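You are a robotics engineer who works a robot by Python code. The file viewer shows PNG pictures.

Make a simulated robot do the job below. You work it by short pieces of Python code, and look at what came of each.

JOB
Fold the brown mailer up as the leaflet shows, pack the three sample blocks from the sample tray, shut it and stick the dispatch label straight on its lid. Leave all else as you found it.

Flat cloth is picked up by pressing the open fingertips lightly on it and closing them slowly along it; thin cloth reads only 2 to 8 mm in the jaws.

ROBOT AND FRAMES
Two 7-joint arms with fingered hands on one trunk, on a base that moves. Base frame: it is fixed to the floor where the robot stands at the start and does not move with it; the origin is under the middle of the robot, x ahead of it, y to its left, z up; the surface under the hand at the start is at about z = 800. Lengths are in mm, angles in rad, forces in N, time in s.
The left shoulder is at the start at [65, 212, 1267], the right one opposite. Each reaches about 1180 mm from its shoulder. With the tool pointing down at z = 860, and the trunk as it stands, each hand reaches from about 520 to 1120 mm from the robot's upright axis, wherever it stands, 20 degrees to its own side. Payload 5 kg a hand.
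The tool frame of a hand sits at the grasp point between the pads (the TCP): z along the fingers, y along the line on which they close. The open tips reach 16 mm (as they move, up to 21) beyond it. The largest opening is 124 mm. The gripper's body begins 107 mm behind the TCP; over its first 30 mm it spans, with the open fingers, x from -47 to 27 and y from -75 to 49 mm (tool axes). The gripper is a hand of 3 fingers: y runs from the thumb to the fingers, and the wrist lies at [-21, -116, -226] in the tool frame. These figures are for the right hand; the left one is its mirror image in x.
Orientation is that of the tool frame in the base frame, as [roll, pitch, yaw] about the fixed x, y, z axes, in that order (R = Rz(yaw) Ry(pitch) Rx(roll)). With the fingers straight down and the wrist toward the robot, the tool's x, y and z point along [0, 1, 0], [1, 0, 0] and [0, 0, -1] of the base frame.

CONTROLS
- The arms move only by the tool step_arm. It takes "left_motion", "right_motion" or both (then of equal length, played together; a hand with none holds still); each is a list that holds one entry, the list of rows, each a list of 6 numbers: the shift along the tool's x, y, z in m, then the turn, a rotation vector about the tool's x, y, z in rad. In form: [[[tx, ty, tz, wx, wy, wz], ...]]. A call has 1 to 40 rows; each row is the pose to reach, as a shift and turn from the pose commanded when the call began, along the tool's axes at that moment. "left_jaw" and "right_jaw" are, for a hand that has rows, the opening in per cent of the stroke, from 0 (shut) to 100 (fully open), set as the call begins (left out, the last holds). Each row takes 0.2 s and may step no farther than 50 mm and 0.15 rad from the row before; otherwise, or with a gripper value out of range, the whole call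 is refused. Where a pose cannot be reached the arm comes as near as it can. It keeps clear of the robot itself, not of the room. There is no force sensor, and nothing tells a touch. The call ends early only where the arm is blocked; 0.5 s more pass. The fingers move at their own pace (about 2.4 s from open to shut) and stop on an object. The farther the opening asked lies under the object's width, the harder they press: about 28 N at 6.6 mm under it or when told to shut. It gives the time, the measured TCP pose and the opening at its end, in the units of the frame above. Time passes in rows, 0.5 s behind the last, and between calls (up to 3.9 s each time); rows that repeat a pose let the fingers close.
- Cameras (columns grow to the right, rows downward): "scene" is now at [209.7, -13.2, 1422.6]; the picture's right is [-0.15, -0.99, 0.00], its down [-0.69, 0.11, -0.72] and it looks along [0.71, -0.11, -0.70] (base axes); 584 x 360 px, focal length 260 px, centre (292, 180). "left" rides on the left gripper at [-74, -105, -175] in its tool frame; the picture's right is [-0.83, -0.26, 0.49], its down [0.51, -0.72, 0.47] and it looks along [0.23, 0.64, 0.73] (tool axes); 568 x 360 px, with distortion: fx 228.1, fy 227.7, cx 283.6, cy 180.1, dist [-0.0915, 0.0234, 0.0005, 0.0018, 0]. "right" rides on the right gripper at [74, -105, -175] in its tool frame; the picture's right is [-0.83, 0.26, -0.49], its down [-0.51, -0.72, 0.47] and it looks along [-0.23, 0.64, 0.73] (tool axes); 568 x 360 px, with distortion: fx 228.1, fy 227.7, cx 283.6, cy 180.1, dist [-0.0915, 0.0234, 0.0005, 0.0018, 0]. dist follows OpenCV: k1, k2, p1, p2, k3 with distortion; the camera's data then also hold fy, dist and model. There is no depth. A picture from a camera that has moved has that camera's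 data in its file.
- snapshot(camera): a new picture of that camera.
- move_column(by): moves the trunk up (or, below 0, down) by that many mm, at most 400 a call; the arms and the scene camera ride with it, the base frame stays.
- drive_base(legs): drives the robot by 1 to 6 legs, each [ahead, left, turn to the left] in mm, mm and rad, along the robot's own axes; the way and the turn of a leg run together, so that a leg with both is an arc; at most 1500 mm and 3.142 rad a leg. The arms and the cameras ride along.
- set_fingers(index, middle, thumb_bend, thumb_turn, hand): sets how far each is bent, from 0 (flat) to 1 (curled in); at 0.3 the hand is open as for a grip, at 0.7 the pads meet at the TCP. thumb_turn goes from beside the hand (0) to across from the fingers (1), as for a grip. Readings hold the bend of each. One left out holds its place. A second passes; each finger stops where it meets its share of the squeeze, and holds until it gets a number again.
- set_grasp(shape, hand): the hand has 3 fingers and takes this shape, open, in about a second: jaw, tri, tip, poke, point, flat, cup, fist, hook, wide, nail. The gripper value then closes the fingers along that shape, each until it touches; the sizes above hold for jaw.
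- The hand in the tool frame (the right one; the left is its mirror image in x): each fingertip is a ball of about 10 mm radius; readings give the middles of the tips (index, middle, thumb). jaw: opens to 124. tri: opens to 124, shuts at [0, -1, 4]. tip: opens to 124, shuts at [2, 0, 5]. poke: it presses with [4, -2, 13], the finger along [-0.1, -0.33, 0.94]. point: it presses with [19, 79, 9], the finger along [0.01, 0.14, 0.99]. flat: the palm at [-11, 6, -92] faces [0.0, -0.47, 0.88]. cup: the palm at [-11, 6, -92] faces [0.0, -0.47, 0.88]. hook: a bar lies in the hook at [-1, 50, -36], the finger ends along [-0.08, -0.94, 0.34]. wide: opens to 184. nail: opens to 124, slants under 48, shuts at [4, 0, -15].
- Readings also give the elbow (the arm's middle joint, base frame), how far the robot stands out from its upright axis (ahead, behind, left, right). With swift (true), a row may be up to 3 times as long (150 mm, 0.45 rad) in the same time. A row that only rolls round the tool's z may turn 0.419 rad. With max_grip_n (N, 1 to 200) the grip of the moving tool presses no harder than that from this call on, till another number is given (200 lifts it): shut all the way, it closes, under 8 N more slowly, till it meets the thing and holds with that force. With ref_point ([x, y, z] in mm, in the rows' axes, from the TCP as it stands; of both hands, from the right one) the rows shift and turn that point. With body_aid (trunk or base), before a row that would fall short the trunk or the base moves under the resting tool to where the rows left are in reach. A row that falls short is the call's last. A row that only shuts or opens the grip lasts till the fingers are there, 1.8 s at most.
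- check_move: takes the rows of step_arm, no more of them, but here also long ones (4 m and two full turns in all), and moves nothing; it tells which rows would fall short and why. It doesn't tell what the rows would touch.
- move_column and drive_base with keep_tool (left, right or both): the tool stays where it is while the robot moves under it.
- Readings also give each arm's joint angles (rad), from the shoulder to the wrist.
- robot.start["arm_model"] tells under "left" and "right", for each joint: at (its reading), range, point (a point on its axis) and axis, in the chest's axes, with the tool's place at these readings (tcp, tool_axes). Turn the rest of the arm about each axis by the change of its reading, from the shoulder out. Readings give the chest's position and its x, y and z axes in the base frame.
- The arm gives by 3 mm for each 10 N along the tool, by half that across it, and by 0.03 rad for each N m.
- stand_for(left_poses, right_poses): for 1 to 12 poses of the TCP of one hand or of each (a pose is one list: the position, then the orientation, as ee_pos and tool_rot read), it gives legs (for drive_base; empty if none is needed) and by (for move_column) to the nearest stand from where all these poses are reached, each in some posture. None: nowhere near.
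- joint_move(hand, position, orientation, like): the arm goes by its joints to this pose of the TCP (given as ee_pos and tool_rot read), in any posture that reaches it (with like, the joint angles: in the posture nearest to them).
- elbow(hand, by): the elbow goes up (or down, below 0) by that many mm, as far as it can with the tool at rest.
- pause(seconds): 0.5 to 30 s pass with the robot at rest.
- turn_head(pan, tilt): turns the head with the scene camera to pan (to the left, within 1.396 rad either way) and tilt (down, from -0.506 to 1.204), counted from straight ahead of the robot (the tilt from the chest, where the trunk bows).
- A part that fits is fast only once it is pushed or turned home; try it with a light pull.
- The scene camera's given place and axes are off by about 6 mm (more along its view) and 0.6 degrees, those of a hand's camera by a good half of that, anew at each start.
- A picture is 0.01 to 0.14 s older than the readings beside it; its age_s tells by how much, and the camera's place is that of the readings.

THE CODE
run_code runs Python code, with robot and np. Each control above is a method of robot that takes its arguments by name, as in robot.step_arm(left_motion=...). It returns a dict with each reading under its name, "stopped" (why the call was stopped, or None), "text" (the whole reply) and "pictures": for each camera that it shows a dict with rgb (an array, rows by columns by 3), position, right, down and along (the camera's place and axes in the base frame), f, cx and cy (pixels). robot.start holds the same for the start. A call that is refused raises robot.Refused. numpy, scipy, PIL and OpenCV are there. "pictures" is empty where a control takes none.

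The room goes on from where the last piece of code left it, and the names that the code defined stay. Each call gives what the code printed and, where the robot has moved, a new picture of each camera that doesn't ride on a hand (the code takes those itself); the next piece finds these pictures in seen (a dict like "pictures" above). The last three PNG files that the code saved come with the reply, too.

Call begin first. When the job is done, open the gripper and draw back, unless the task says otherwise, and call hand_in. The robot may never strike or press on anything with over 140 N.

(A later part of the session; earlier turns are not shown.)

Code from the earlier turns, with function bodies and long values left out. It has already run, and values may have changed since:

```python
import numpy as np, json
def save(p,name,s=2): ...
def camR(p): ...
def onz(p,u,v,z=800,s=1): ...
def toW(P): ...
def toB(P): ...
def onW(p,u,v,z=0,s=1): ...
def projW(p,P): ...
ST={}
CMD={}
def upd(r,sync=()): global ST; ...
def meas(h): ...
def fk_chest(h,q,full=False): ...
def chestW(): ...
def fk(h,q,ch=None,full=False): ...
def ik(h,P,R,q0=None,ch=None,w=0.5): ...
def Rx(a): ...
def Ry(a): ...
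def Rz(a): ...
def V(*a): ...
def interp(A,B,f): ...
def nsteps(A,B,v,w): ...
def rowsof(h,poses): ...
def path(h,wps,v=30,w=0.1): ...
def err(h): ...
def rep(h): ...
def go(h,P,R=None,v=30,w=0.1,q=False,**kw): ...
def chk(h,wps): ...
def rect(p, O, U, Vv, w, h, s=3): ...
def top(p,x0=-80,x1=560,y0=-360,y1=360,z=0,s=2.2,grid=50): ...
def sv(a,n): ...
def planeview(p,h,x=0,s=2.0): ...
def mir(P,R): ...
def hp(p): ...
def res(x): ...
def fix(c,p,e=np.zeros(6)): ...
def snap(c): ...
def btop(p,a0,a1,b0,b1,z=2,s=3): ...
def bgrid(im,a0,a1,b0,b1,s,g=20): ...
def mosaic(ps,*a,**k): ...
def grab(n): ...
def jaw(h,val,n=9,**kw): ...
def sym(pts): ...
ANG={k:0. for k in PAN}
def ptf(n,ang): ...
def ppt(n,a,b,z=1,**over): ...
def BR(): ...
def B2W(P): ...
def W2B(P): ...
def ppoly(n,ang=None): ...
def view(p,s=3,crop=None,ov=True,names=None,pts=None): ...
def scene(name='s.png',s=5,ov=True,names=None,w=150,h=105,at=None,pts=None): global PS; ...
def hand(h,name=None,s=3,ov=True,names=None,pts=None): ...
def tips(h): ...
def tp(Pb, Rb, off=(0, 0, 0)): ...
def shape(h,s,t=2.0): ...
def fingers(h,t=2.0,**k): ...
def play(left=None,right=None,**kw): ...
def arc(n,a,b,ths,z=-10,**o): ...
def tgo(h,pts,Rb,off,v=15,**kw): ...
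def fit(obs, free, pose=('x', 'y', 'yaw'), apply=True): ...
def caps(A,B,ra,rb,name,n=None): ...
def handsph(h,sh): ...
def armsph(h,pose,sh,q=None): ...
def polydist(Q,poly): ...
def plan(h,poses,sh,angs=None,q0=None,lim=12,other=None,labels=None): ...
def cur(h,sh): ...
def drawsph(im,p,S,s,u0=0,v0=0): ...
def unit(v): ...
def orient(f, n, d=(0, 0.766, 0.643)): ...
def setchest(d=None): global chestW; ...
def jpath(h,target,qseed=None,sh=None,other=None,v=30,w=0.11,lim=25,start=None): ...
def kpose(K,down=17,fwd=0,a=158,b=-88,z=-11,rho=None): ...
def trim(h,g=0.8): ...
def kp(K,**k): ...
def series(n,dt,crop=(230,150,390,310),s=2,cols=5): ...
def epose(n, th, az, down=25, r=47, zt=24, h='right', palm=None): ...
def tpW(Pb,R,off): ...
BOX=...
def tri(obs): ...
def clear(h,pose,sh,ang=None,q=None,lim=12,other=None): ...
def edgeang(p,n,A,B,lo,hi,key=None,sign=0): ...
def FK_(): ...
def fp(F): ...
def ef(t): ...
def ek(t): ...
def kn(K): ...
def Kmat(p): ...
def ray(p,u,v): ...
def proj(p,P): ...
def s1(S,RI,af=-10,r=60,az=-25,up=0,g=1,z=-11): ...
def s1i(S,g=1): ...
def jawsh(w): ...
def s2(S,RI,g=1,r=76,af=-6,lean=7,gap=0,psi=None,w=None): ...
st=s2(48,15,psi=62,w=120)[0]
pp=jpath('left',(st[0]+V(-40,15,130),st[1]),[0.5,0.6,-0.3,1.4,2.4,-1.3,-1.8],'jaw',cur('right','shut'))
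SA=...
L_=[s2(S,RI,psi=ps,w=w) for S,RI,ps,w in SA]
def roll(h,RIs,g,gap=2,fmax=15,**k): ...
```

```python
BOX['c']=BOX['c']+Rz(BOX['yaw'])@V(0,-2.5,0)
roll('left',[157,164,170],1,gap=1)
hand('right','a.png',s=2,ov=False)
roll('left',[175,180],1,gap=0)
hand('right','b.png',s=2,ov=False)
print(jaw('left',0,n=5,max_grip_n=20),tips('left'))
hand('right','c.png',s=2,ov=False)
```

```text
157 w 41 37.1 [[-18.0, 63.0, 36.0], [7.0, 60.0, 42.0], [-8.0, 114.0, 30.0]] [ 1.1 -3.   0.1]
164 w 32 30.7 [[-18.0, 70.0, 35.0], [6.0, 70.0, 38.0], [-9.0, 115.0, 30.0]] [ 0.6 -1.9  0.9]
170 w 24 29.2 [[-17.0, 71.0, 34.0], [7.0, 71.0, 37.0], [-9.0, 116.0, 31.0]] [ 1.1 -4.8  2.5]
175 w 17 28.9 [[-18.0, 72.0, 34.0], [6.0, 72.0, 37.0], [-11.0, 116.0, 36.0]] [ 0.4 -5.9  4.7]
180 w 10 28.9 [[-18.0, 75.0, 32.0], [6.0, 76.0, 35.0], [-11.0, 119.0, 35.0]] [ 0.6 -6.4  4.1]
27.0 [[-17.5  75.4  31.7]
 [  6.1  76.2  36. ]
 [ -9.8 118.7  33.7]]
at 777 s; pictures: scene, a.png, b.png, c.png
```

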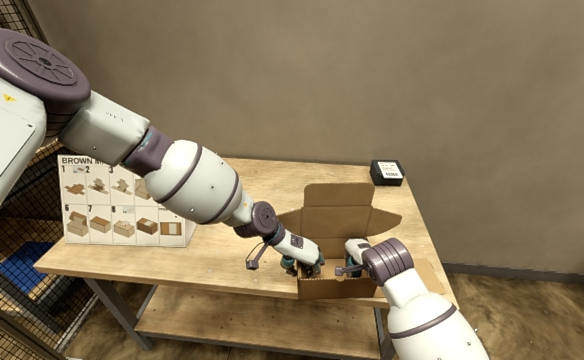

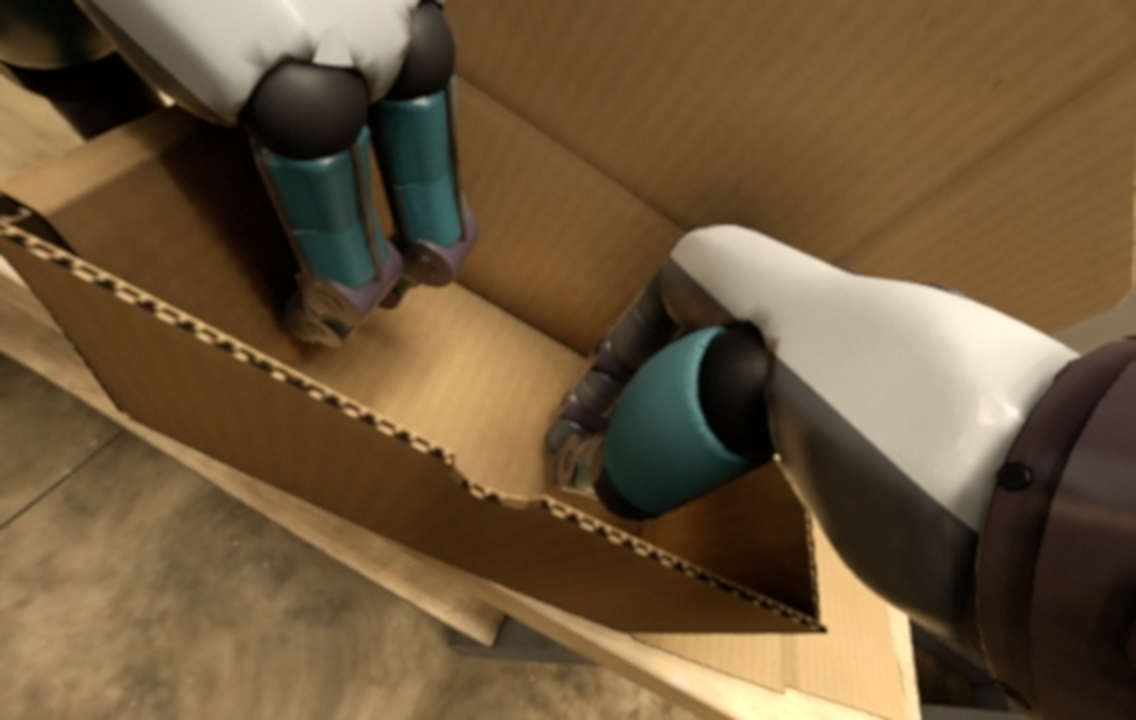

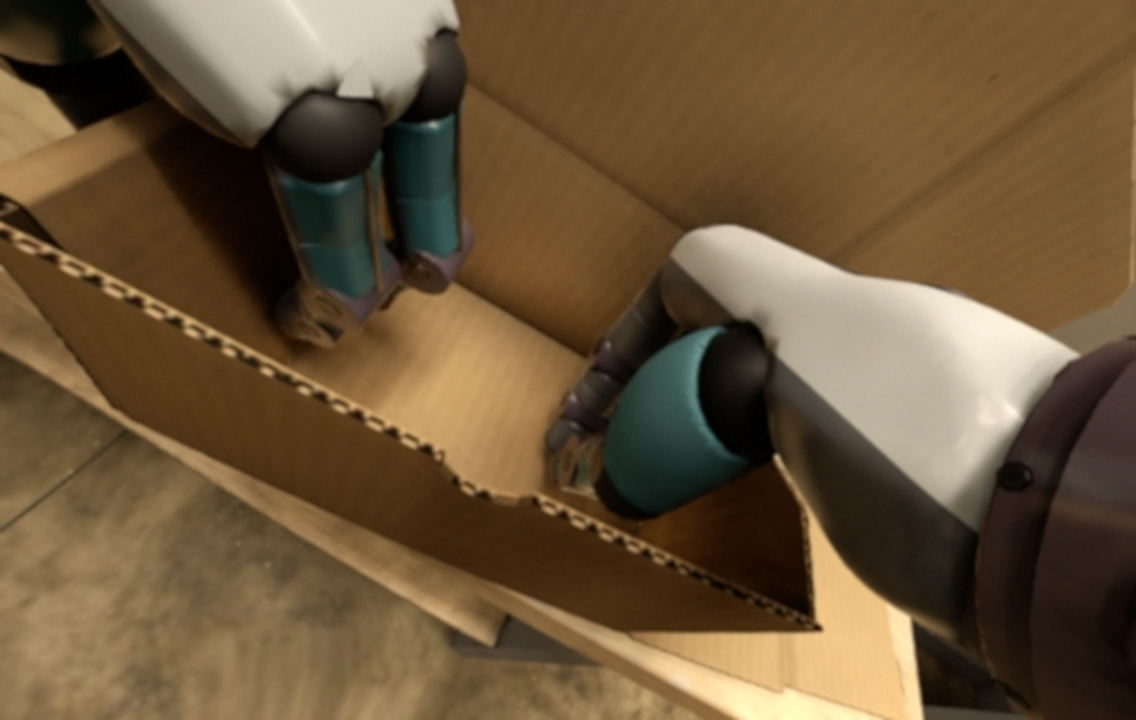

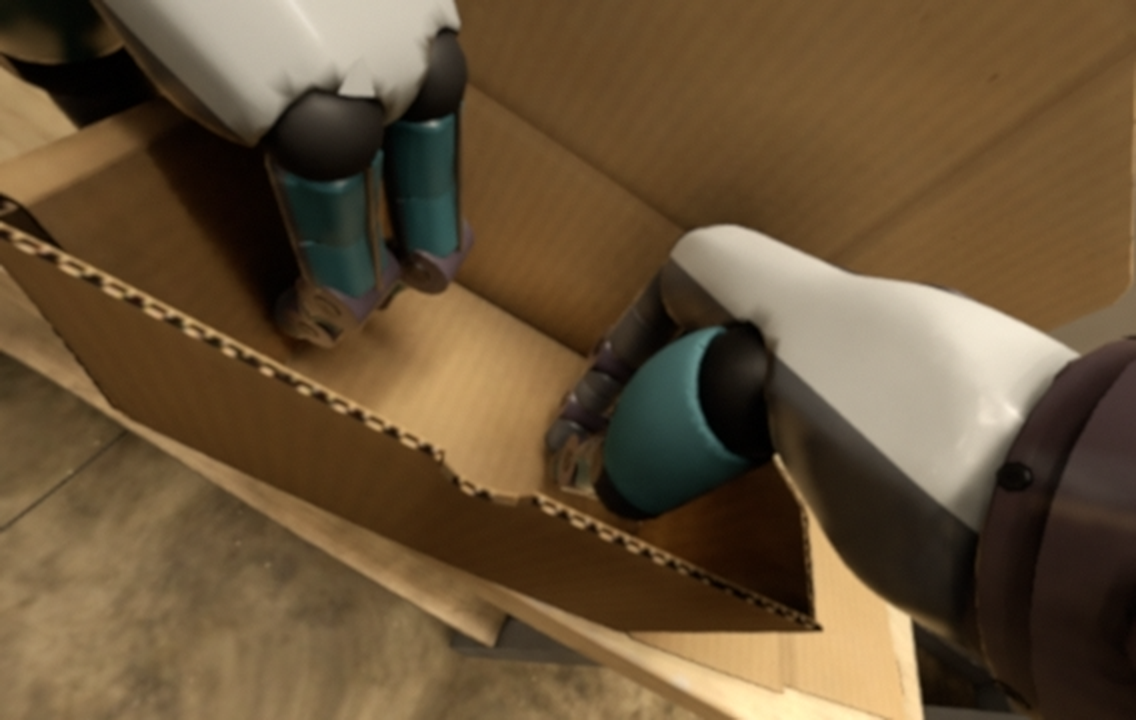

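```python
def enh(p,g=0.55):
    p=dict(p);p['rgb']=np.clip(255*(p['rgb']/255.)**g*1.1,0,255).astype('u1');return p
ANG.update(Rl=83.5,Il=83.5)
p=snap('right')
sv(view(enh(p),5,(0,30,300,240),names=['base','F','K','Sl','Rl','Il']),'a.png')
sv(view(enh(p),5,(0,30,300,240),ov=False),'b.png')
hand('left',s=3,names=['base','F','K','Sl','Rl','Il']);rep('left');rep('right')
```

```text
left P [ 36.5 -40.8  36.7] err [ 0.6 -6.   4.2] [-0.8  0.   0.2] w 27.0 q [2.075, 0.452, -2.531, 1.803, -0.466, 0.054, 1.81]
right P [  57.5 -194.1   18.2] err [-1.1 -0.8  3.7] [ 0.1 -0.1  0.2] w 0.0 q [0.492, 0.356, -0.419, 1.967, 0.173, -1.389, 0.426]
at 777 s; pictures: a.png, b.png, left.png
```

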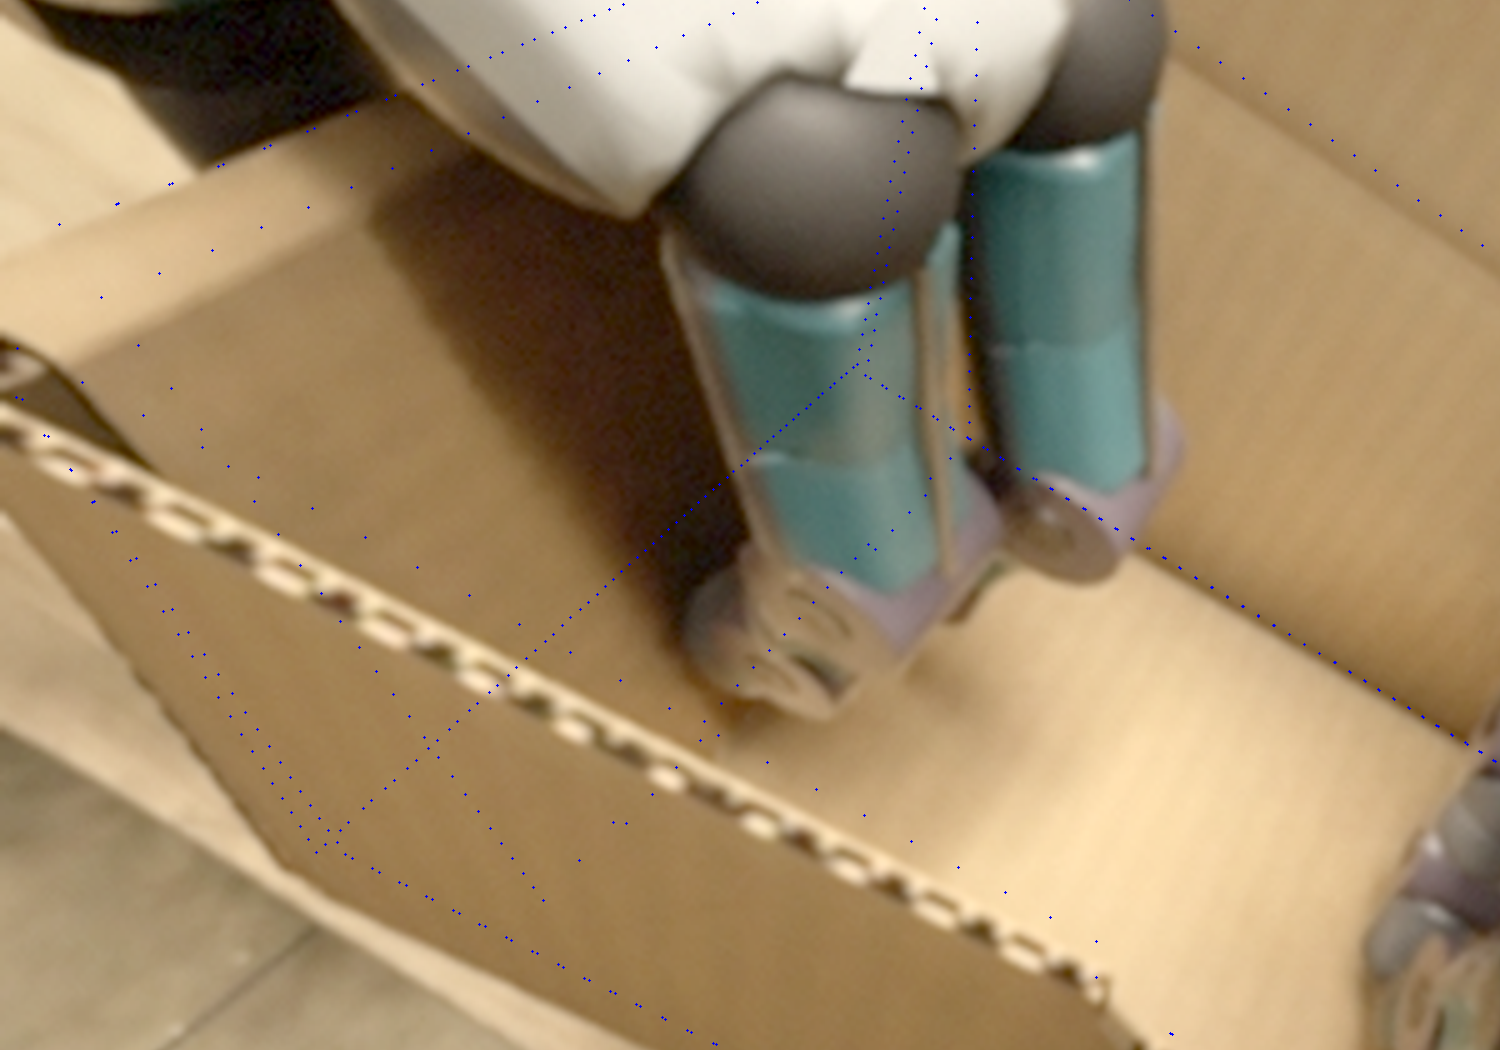

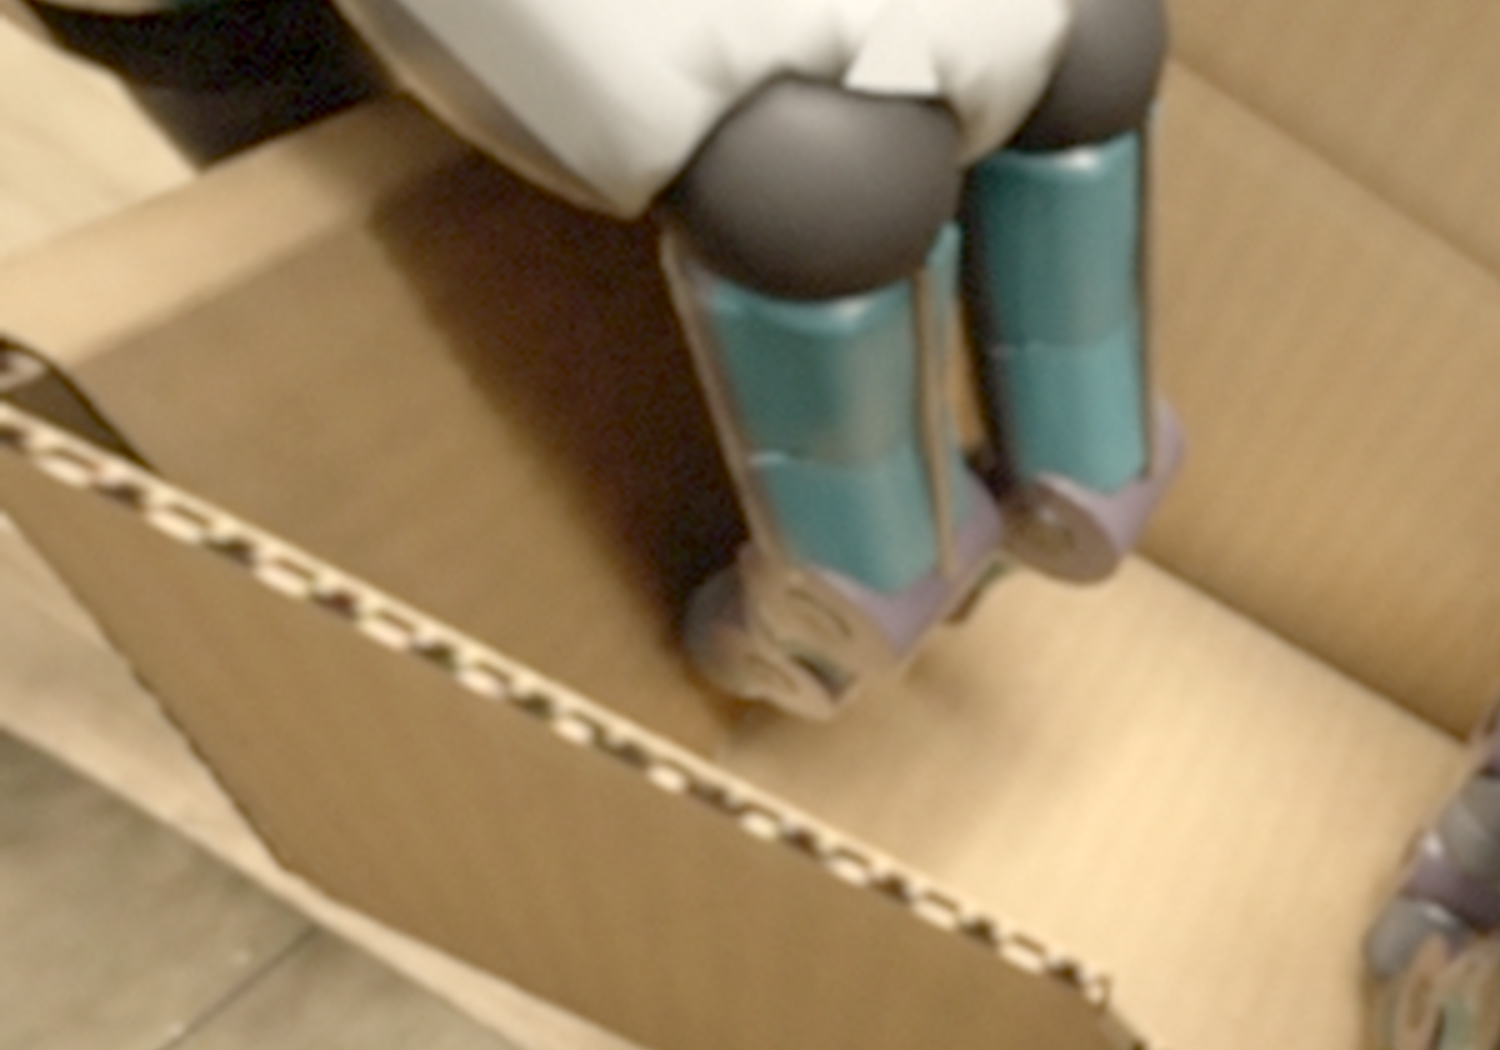

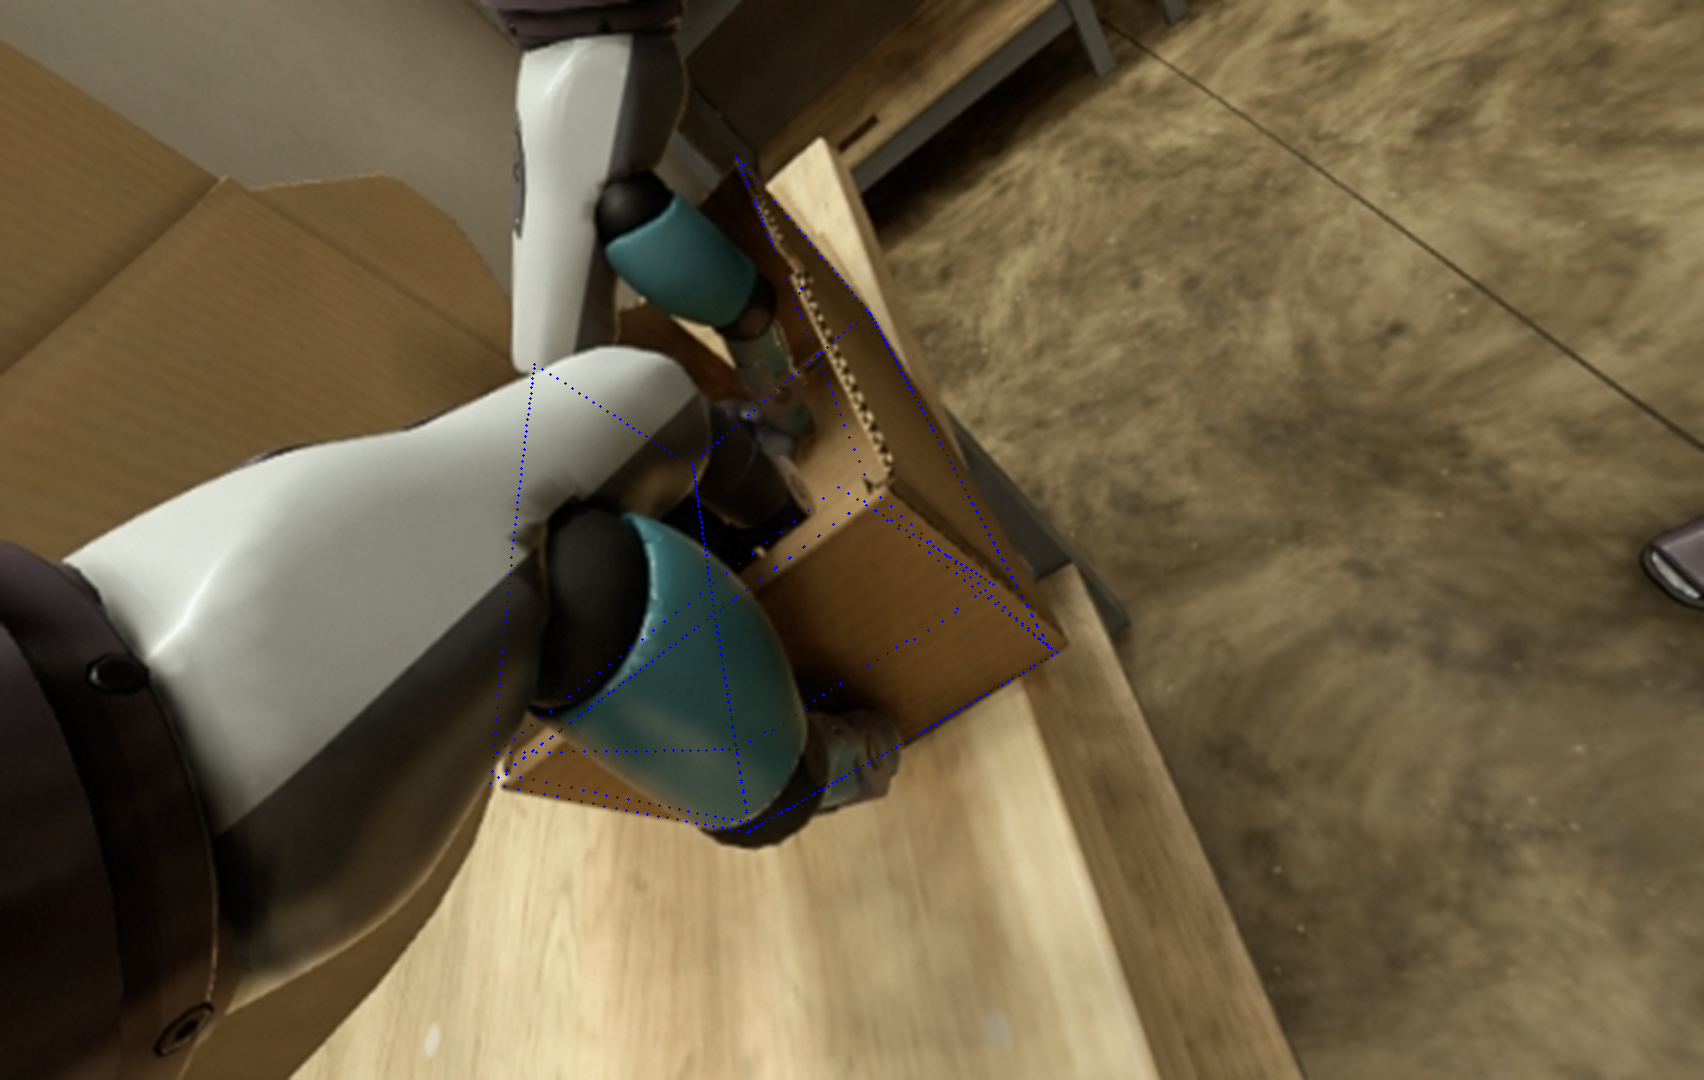

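```python
import inspect
print(SA, globals().get('RIs'))
scene(); hand('right'); hand('left')
rep('left');rep('right');print(tips('left'))
```

```text
[(48, 15, 62, 122), (55, 20, 62, 122), (62, 25, 62, 122), (70, 27, 61, 122), (78, 28, 61, 122), (85, 29, 60, 122), (90, 32, 59, 122), (90, 40, 58, 122), (90, 48, 56, 122), (90, 56, 54, 122), (90, 64, 52, 122), (90, 72, 50, 122), (90, 80, 48, 122)] None
left P [ 36.5 -40.8  36.7] err [ 0.6 -6.   4.2] [-0.8  0.   0.2] w 27.0 q [2.075, 0.452, -2.531, 1.803, -0.466, 0.054, 1.81]
right P [  57.5 -194.1   18.2] err [-1.1 -0.8  3.7] [ 0.1 -0.1  0.2] w 0.0 q [0.492, 0.356, -0.419, 1.967, 0.173, -1.389, 0.426]
[[-17.5  75.4  31.7]
 [  6.1  76.2  36. ]
 [ -9.8 118.7  33.7]]
at 777 s; pictures: s.png, right.png, left.png
```

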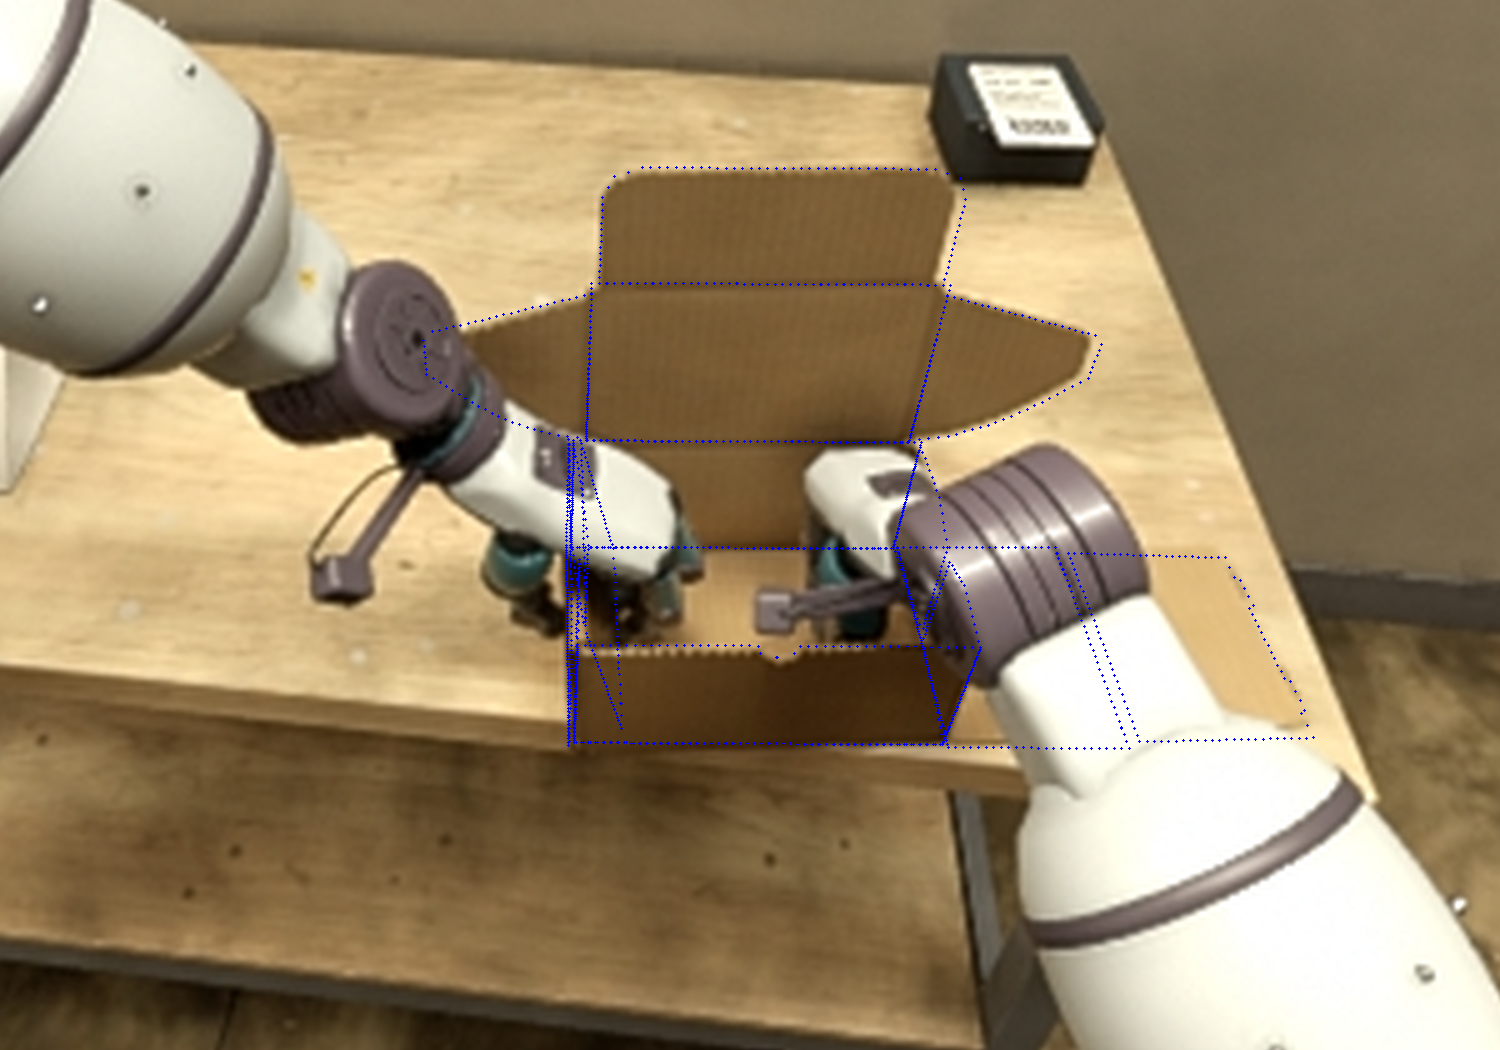

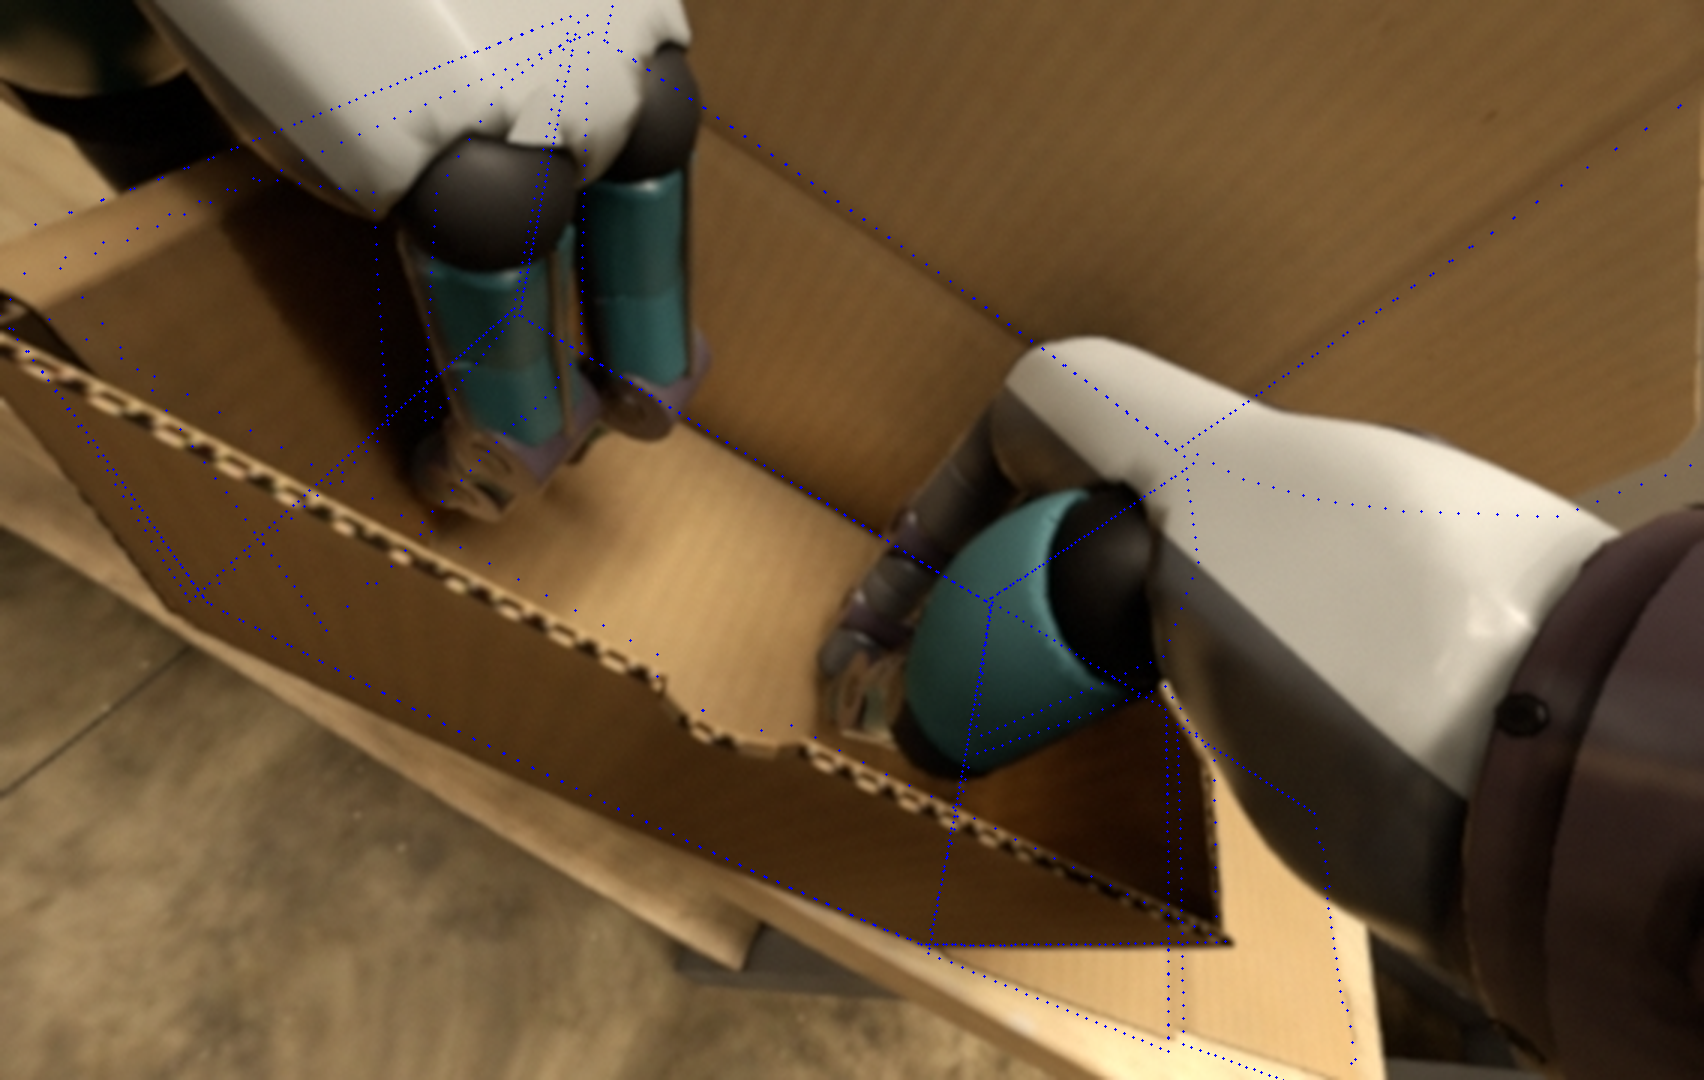

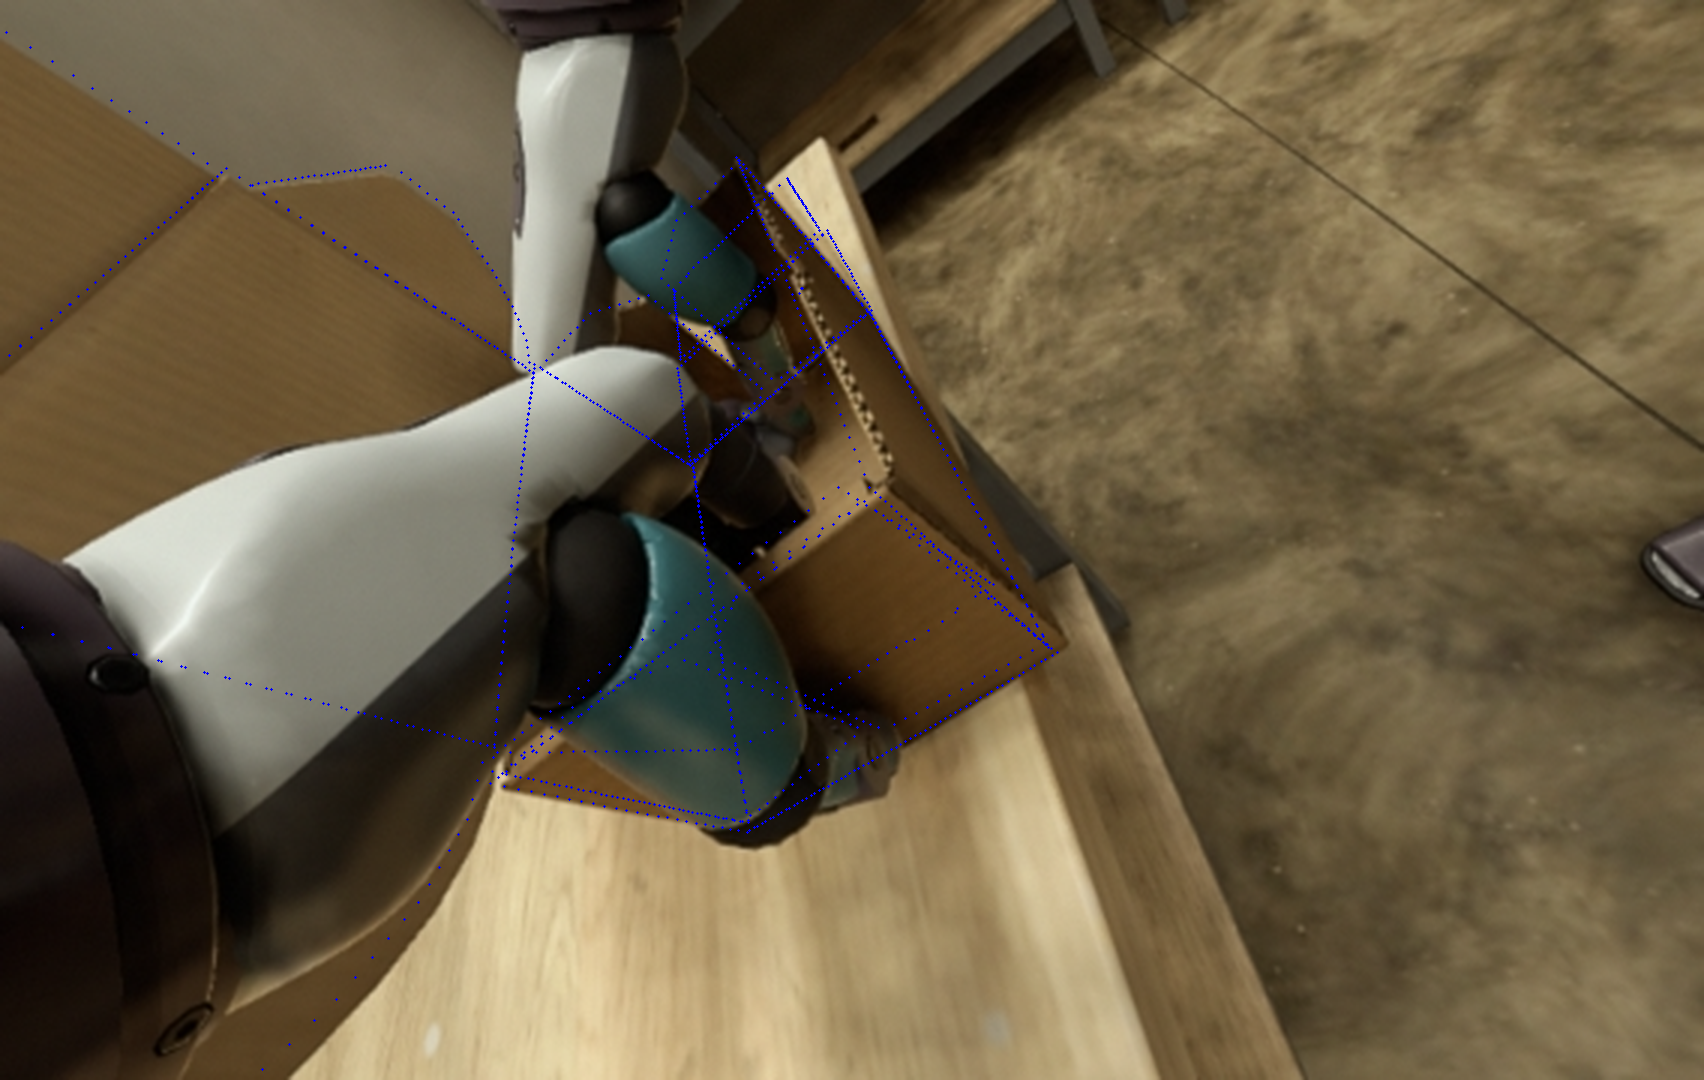

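```python
P,R=CMD['left']; Pm,_=meas('left')
go('left',Pm+V(0,1,1),R,v=3); print(tips('left'))
print(jaw('left',0,n=8,max_grip_n=200)); rep('left'); print(tips('left'))
for dz in (3,3):
    go('left',CMD['left'][0]+V(0,0,dz),R,v=2); print(jaw('left',0,n=4),tips('left').round(1).tolist())
rep('right'); hand('right',ov=False); hand('left',ov=False)
```

```text
left P [ 36.3 -42.   38.5] err [-0.1 -2.2  0.8] [-0.3  0.2  0.2] w 25.8 q [2.084, 0.44, -2.539, 1.805, -0.457, 0.052, 1.815]
[[-19.3  77.6  33.5]
 [  5.5  78.2  37.8]
 [ -9.5 118.2  35.6]]
11.7
left P [ 35.9 -43.2  36.6] err [-0.6 -3.4 -1.1] [-0.2  0.2  0.1] w 11.7 q [2.087, 0.433, -2.543, 1.805, -0.456, 0.051, 1.819]
[[-20.6  84.4  31.2]
 [  3.4  84.3  36.9]
 [-11.2 108.7  33.5]]
left P [ 35.7 -41.7  38.9] err [-0.8 -2.  -1.8] [-0.2  0.2  0.1] w 10.4 q [2.089, 0.435, -2.543, 1.805, -0.454, 0.052, 1.817]
9.6 [[-17.7, 85.4, 35.9], [6.3, 84.1, 40.4], [-9.4, 109.1, 37.1]]
left P [ 37.8 -41.2  41.9] err [ 1.3 -1.5 -1.8] [ 0.1  0.4 -0. ] w 9.5 q [2.098, 0.435, -2.543, 1.806, -0.45, 0.059, 1.819]
9.6 [[-17.6, 87.4, 37.6], [6.4, 86.1, 42.1], [-9.4, 111.1, 38.9]]
right P [  58.6 -193.4   20.2] err [-0.  -0.1  5.7] [ 0.1 -0.2  0.1] w 0.0 q [0.494, 0.358, -0.419, 1.969, 0.173, -1.391, 0.426]
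at 783 s; pictures: scene, right.png, left.png
```

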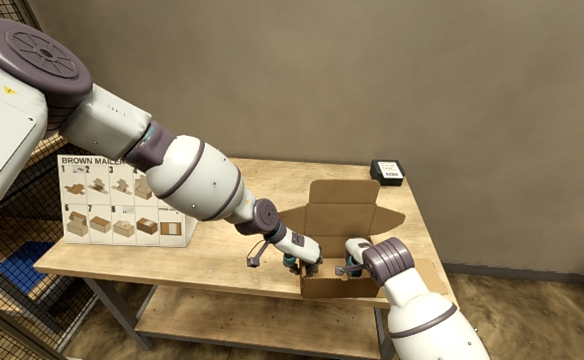

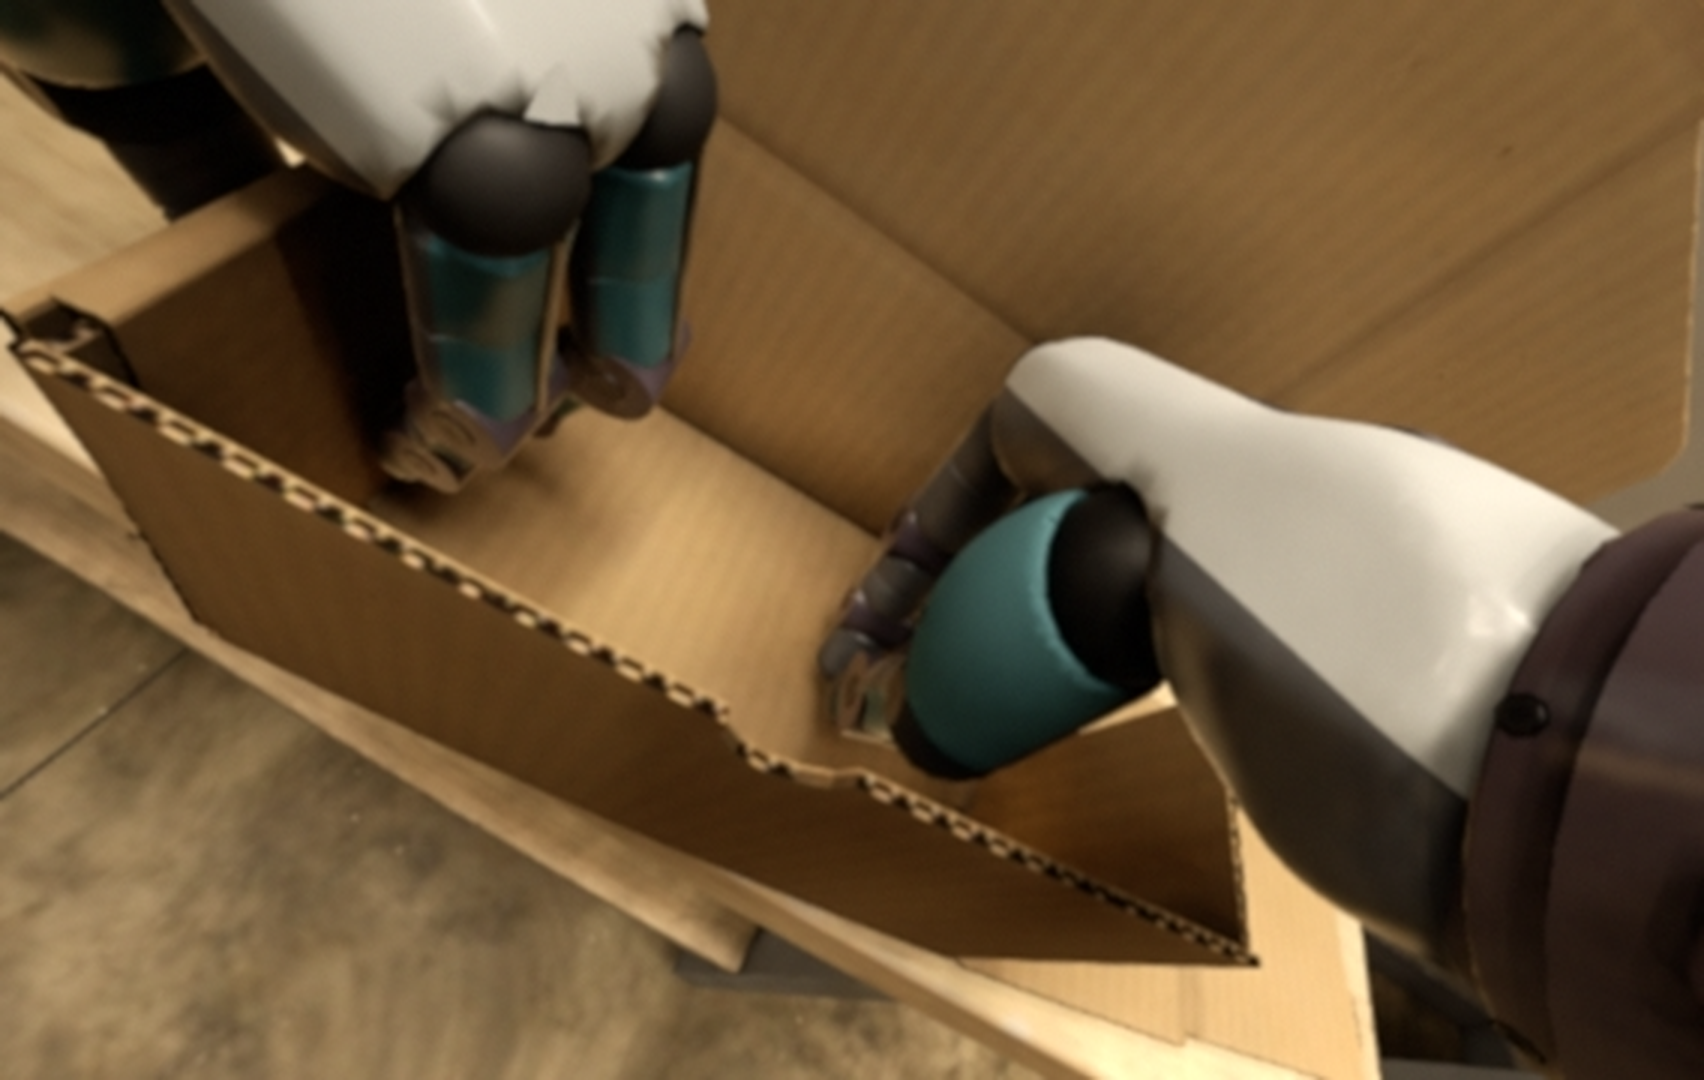

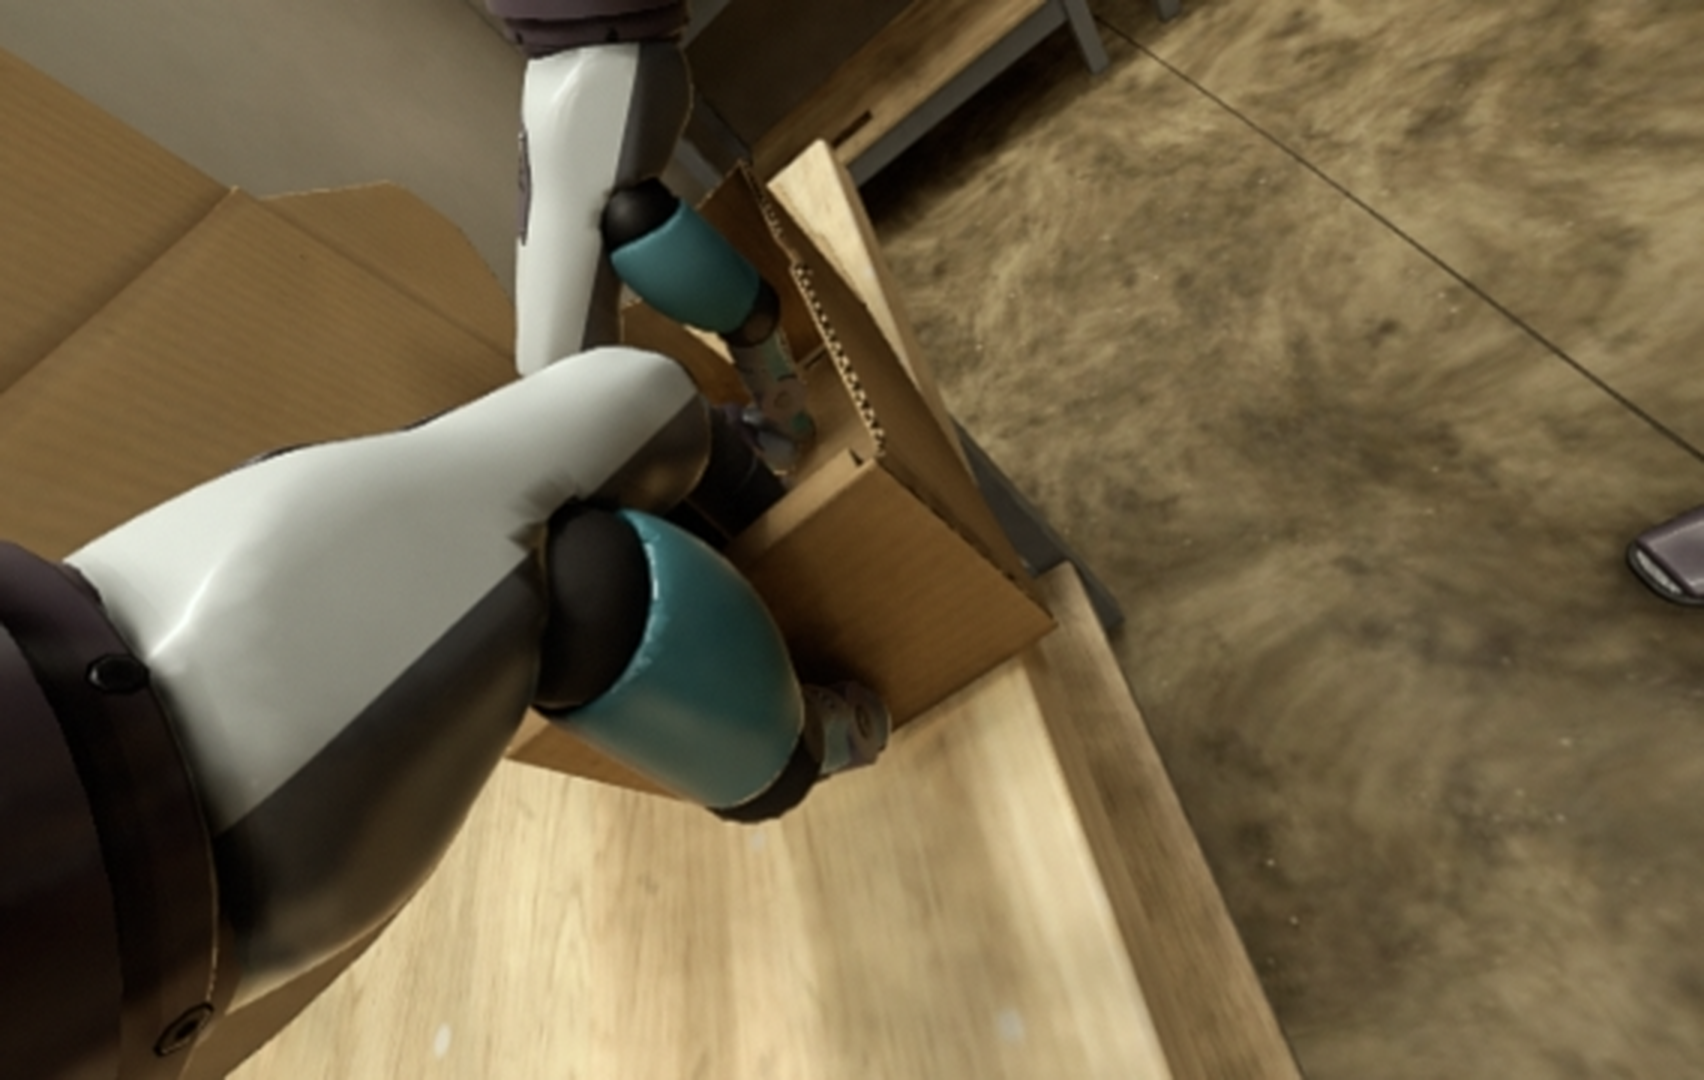

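```python
P,R=CMD['left']
go('left',P+V(0,-1,-5),R,v=2); go('left',P+V(0,-1,-9),R,v=2); print(jaw('left',0,n=3),tips('left').round(1).tolist()); rep('right')
print(jaw('left',35,n=8)); rep('left')
hand('right',ov=False); hand('left',ov=False)
```

```text
left P [ 37.4 -42.6  37.8] err [ 1.  -1.8 -0.9] [0.1 0.4 0. ] w 9.7 q [2.091, 0.431, -2.545, 1.803, -0.45, 0.056, 1.815]
left P [ 37.  -42.5  36.3] err [ 0.6 -1.7  1.6] [ 0.1  0.4 -0. ] w 9.8 q [2.086, 0.433, -2.541, 1.801, -0.45, 0.054, 1.812]
9.8 [[-18.1, 85.6, 31.9], [5.9, 85.9, 37.1], [-10.1, 108.2, 33.3]]
right P [  58.1 -194.2   18.6] err [-0.5 -0.9  4.1] [ 0.1 -0.2  0.1] w 0.0 q [0.494, 0.358, -0.419, 1.967, 0.169, -1.391, 0.426]
42.8
left P [ 36.4 -42.4  34.3] err [-0.  -1.6 -0.4] [0.1 0.3 0. ] w 42.8 q [2.084, 0.433, -2.543, 1.801, -0.452, 0.051, 1.812]
at 789 s; pictures: scene, right.png, left.png
```

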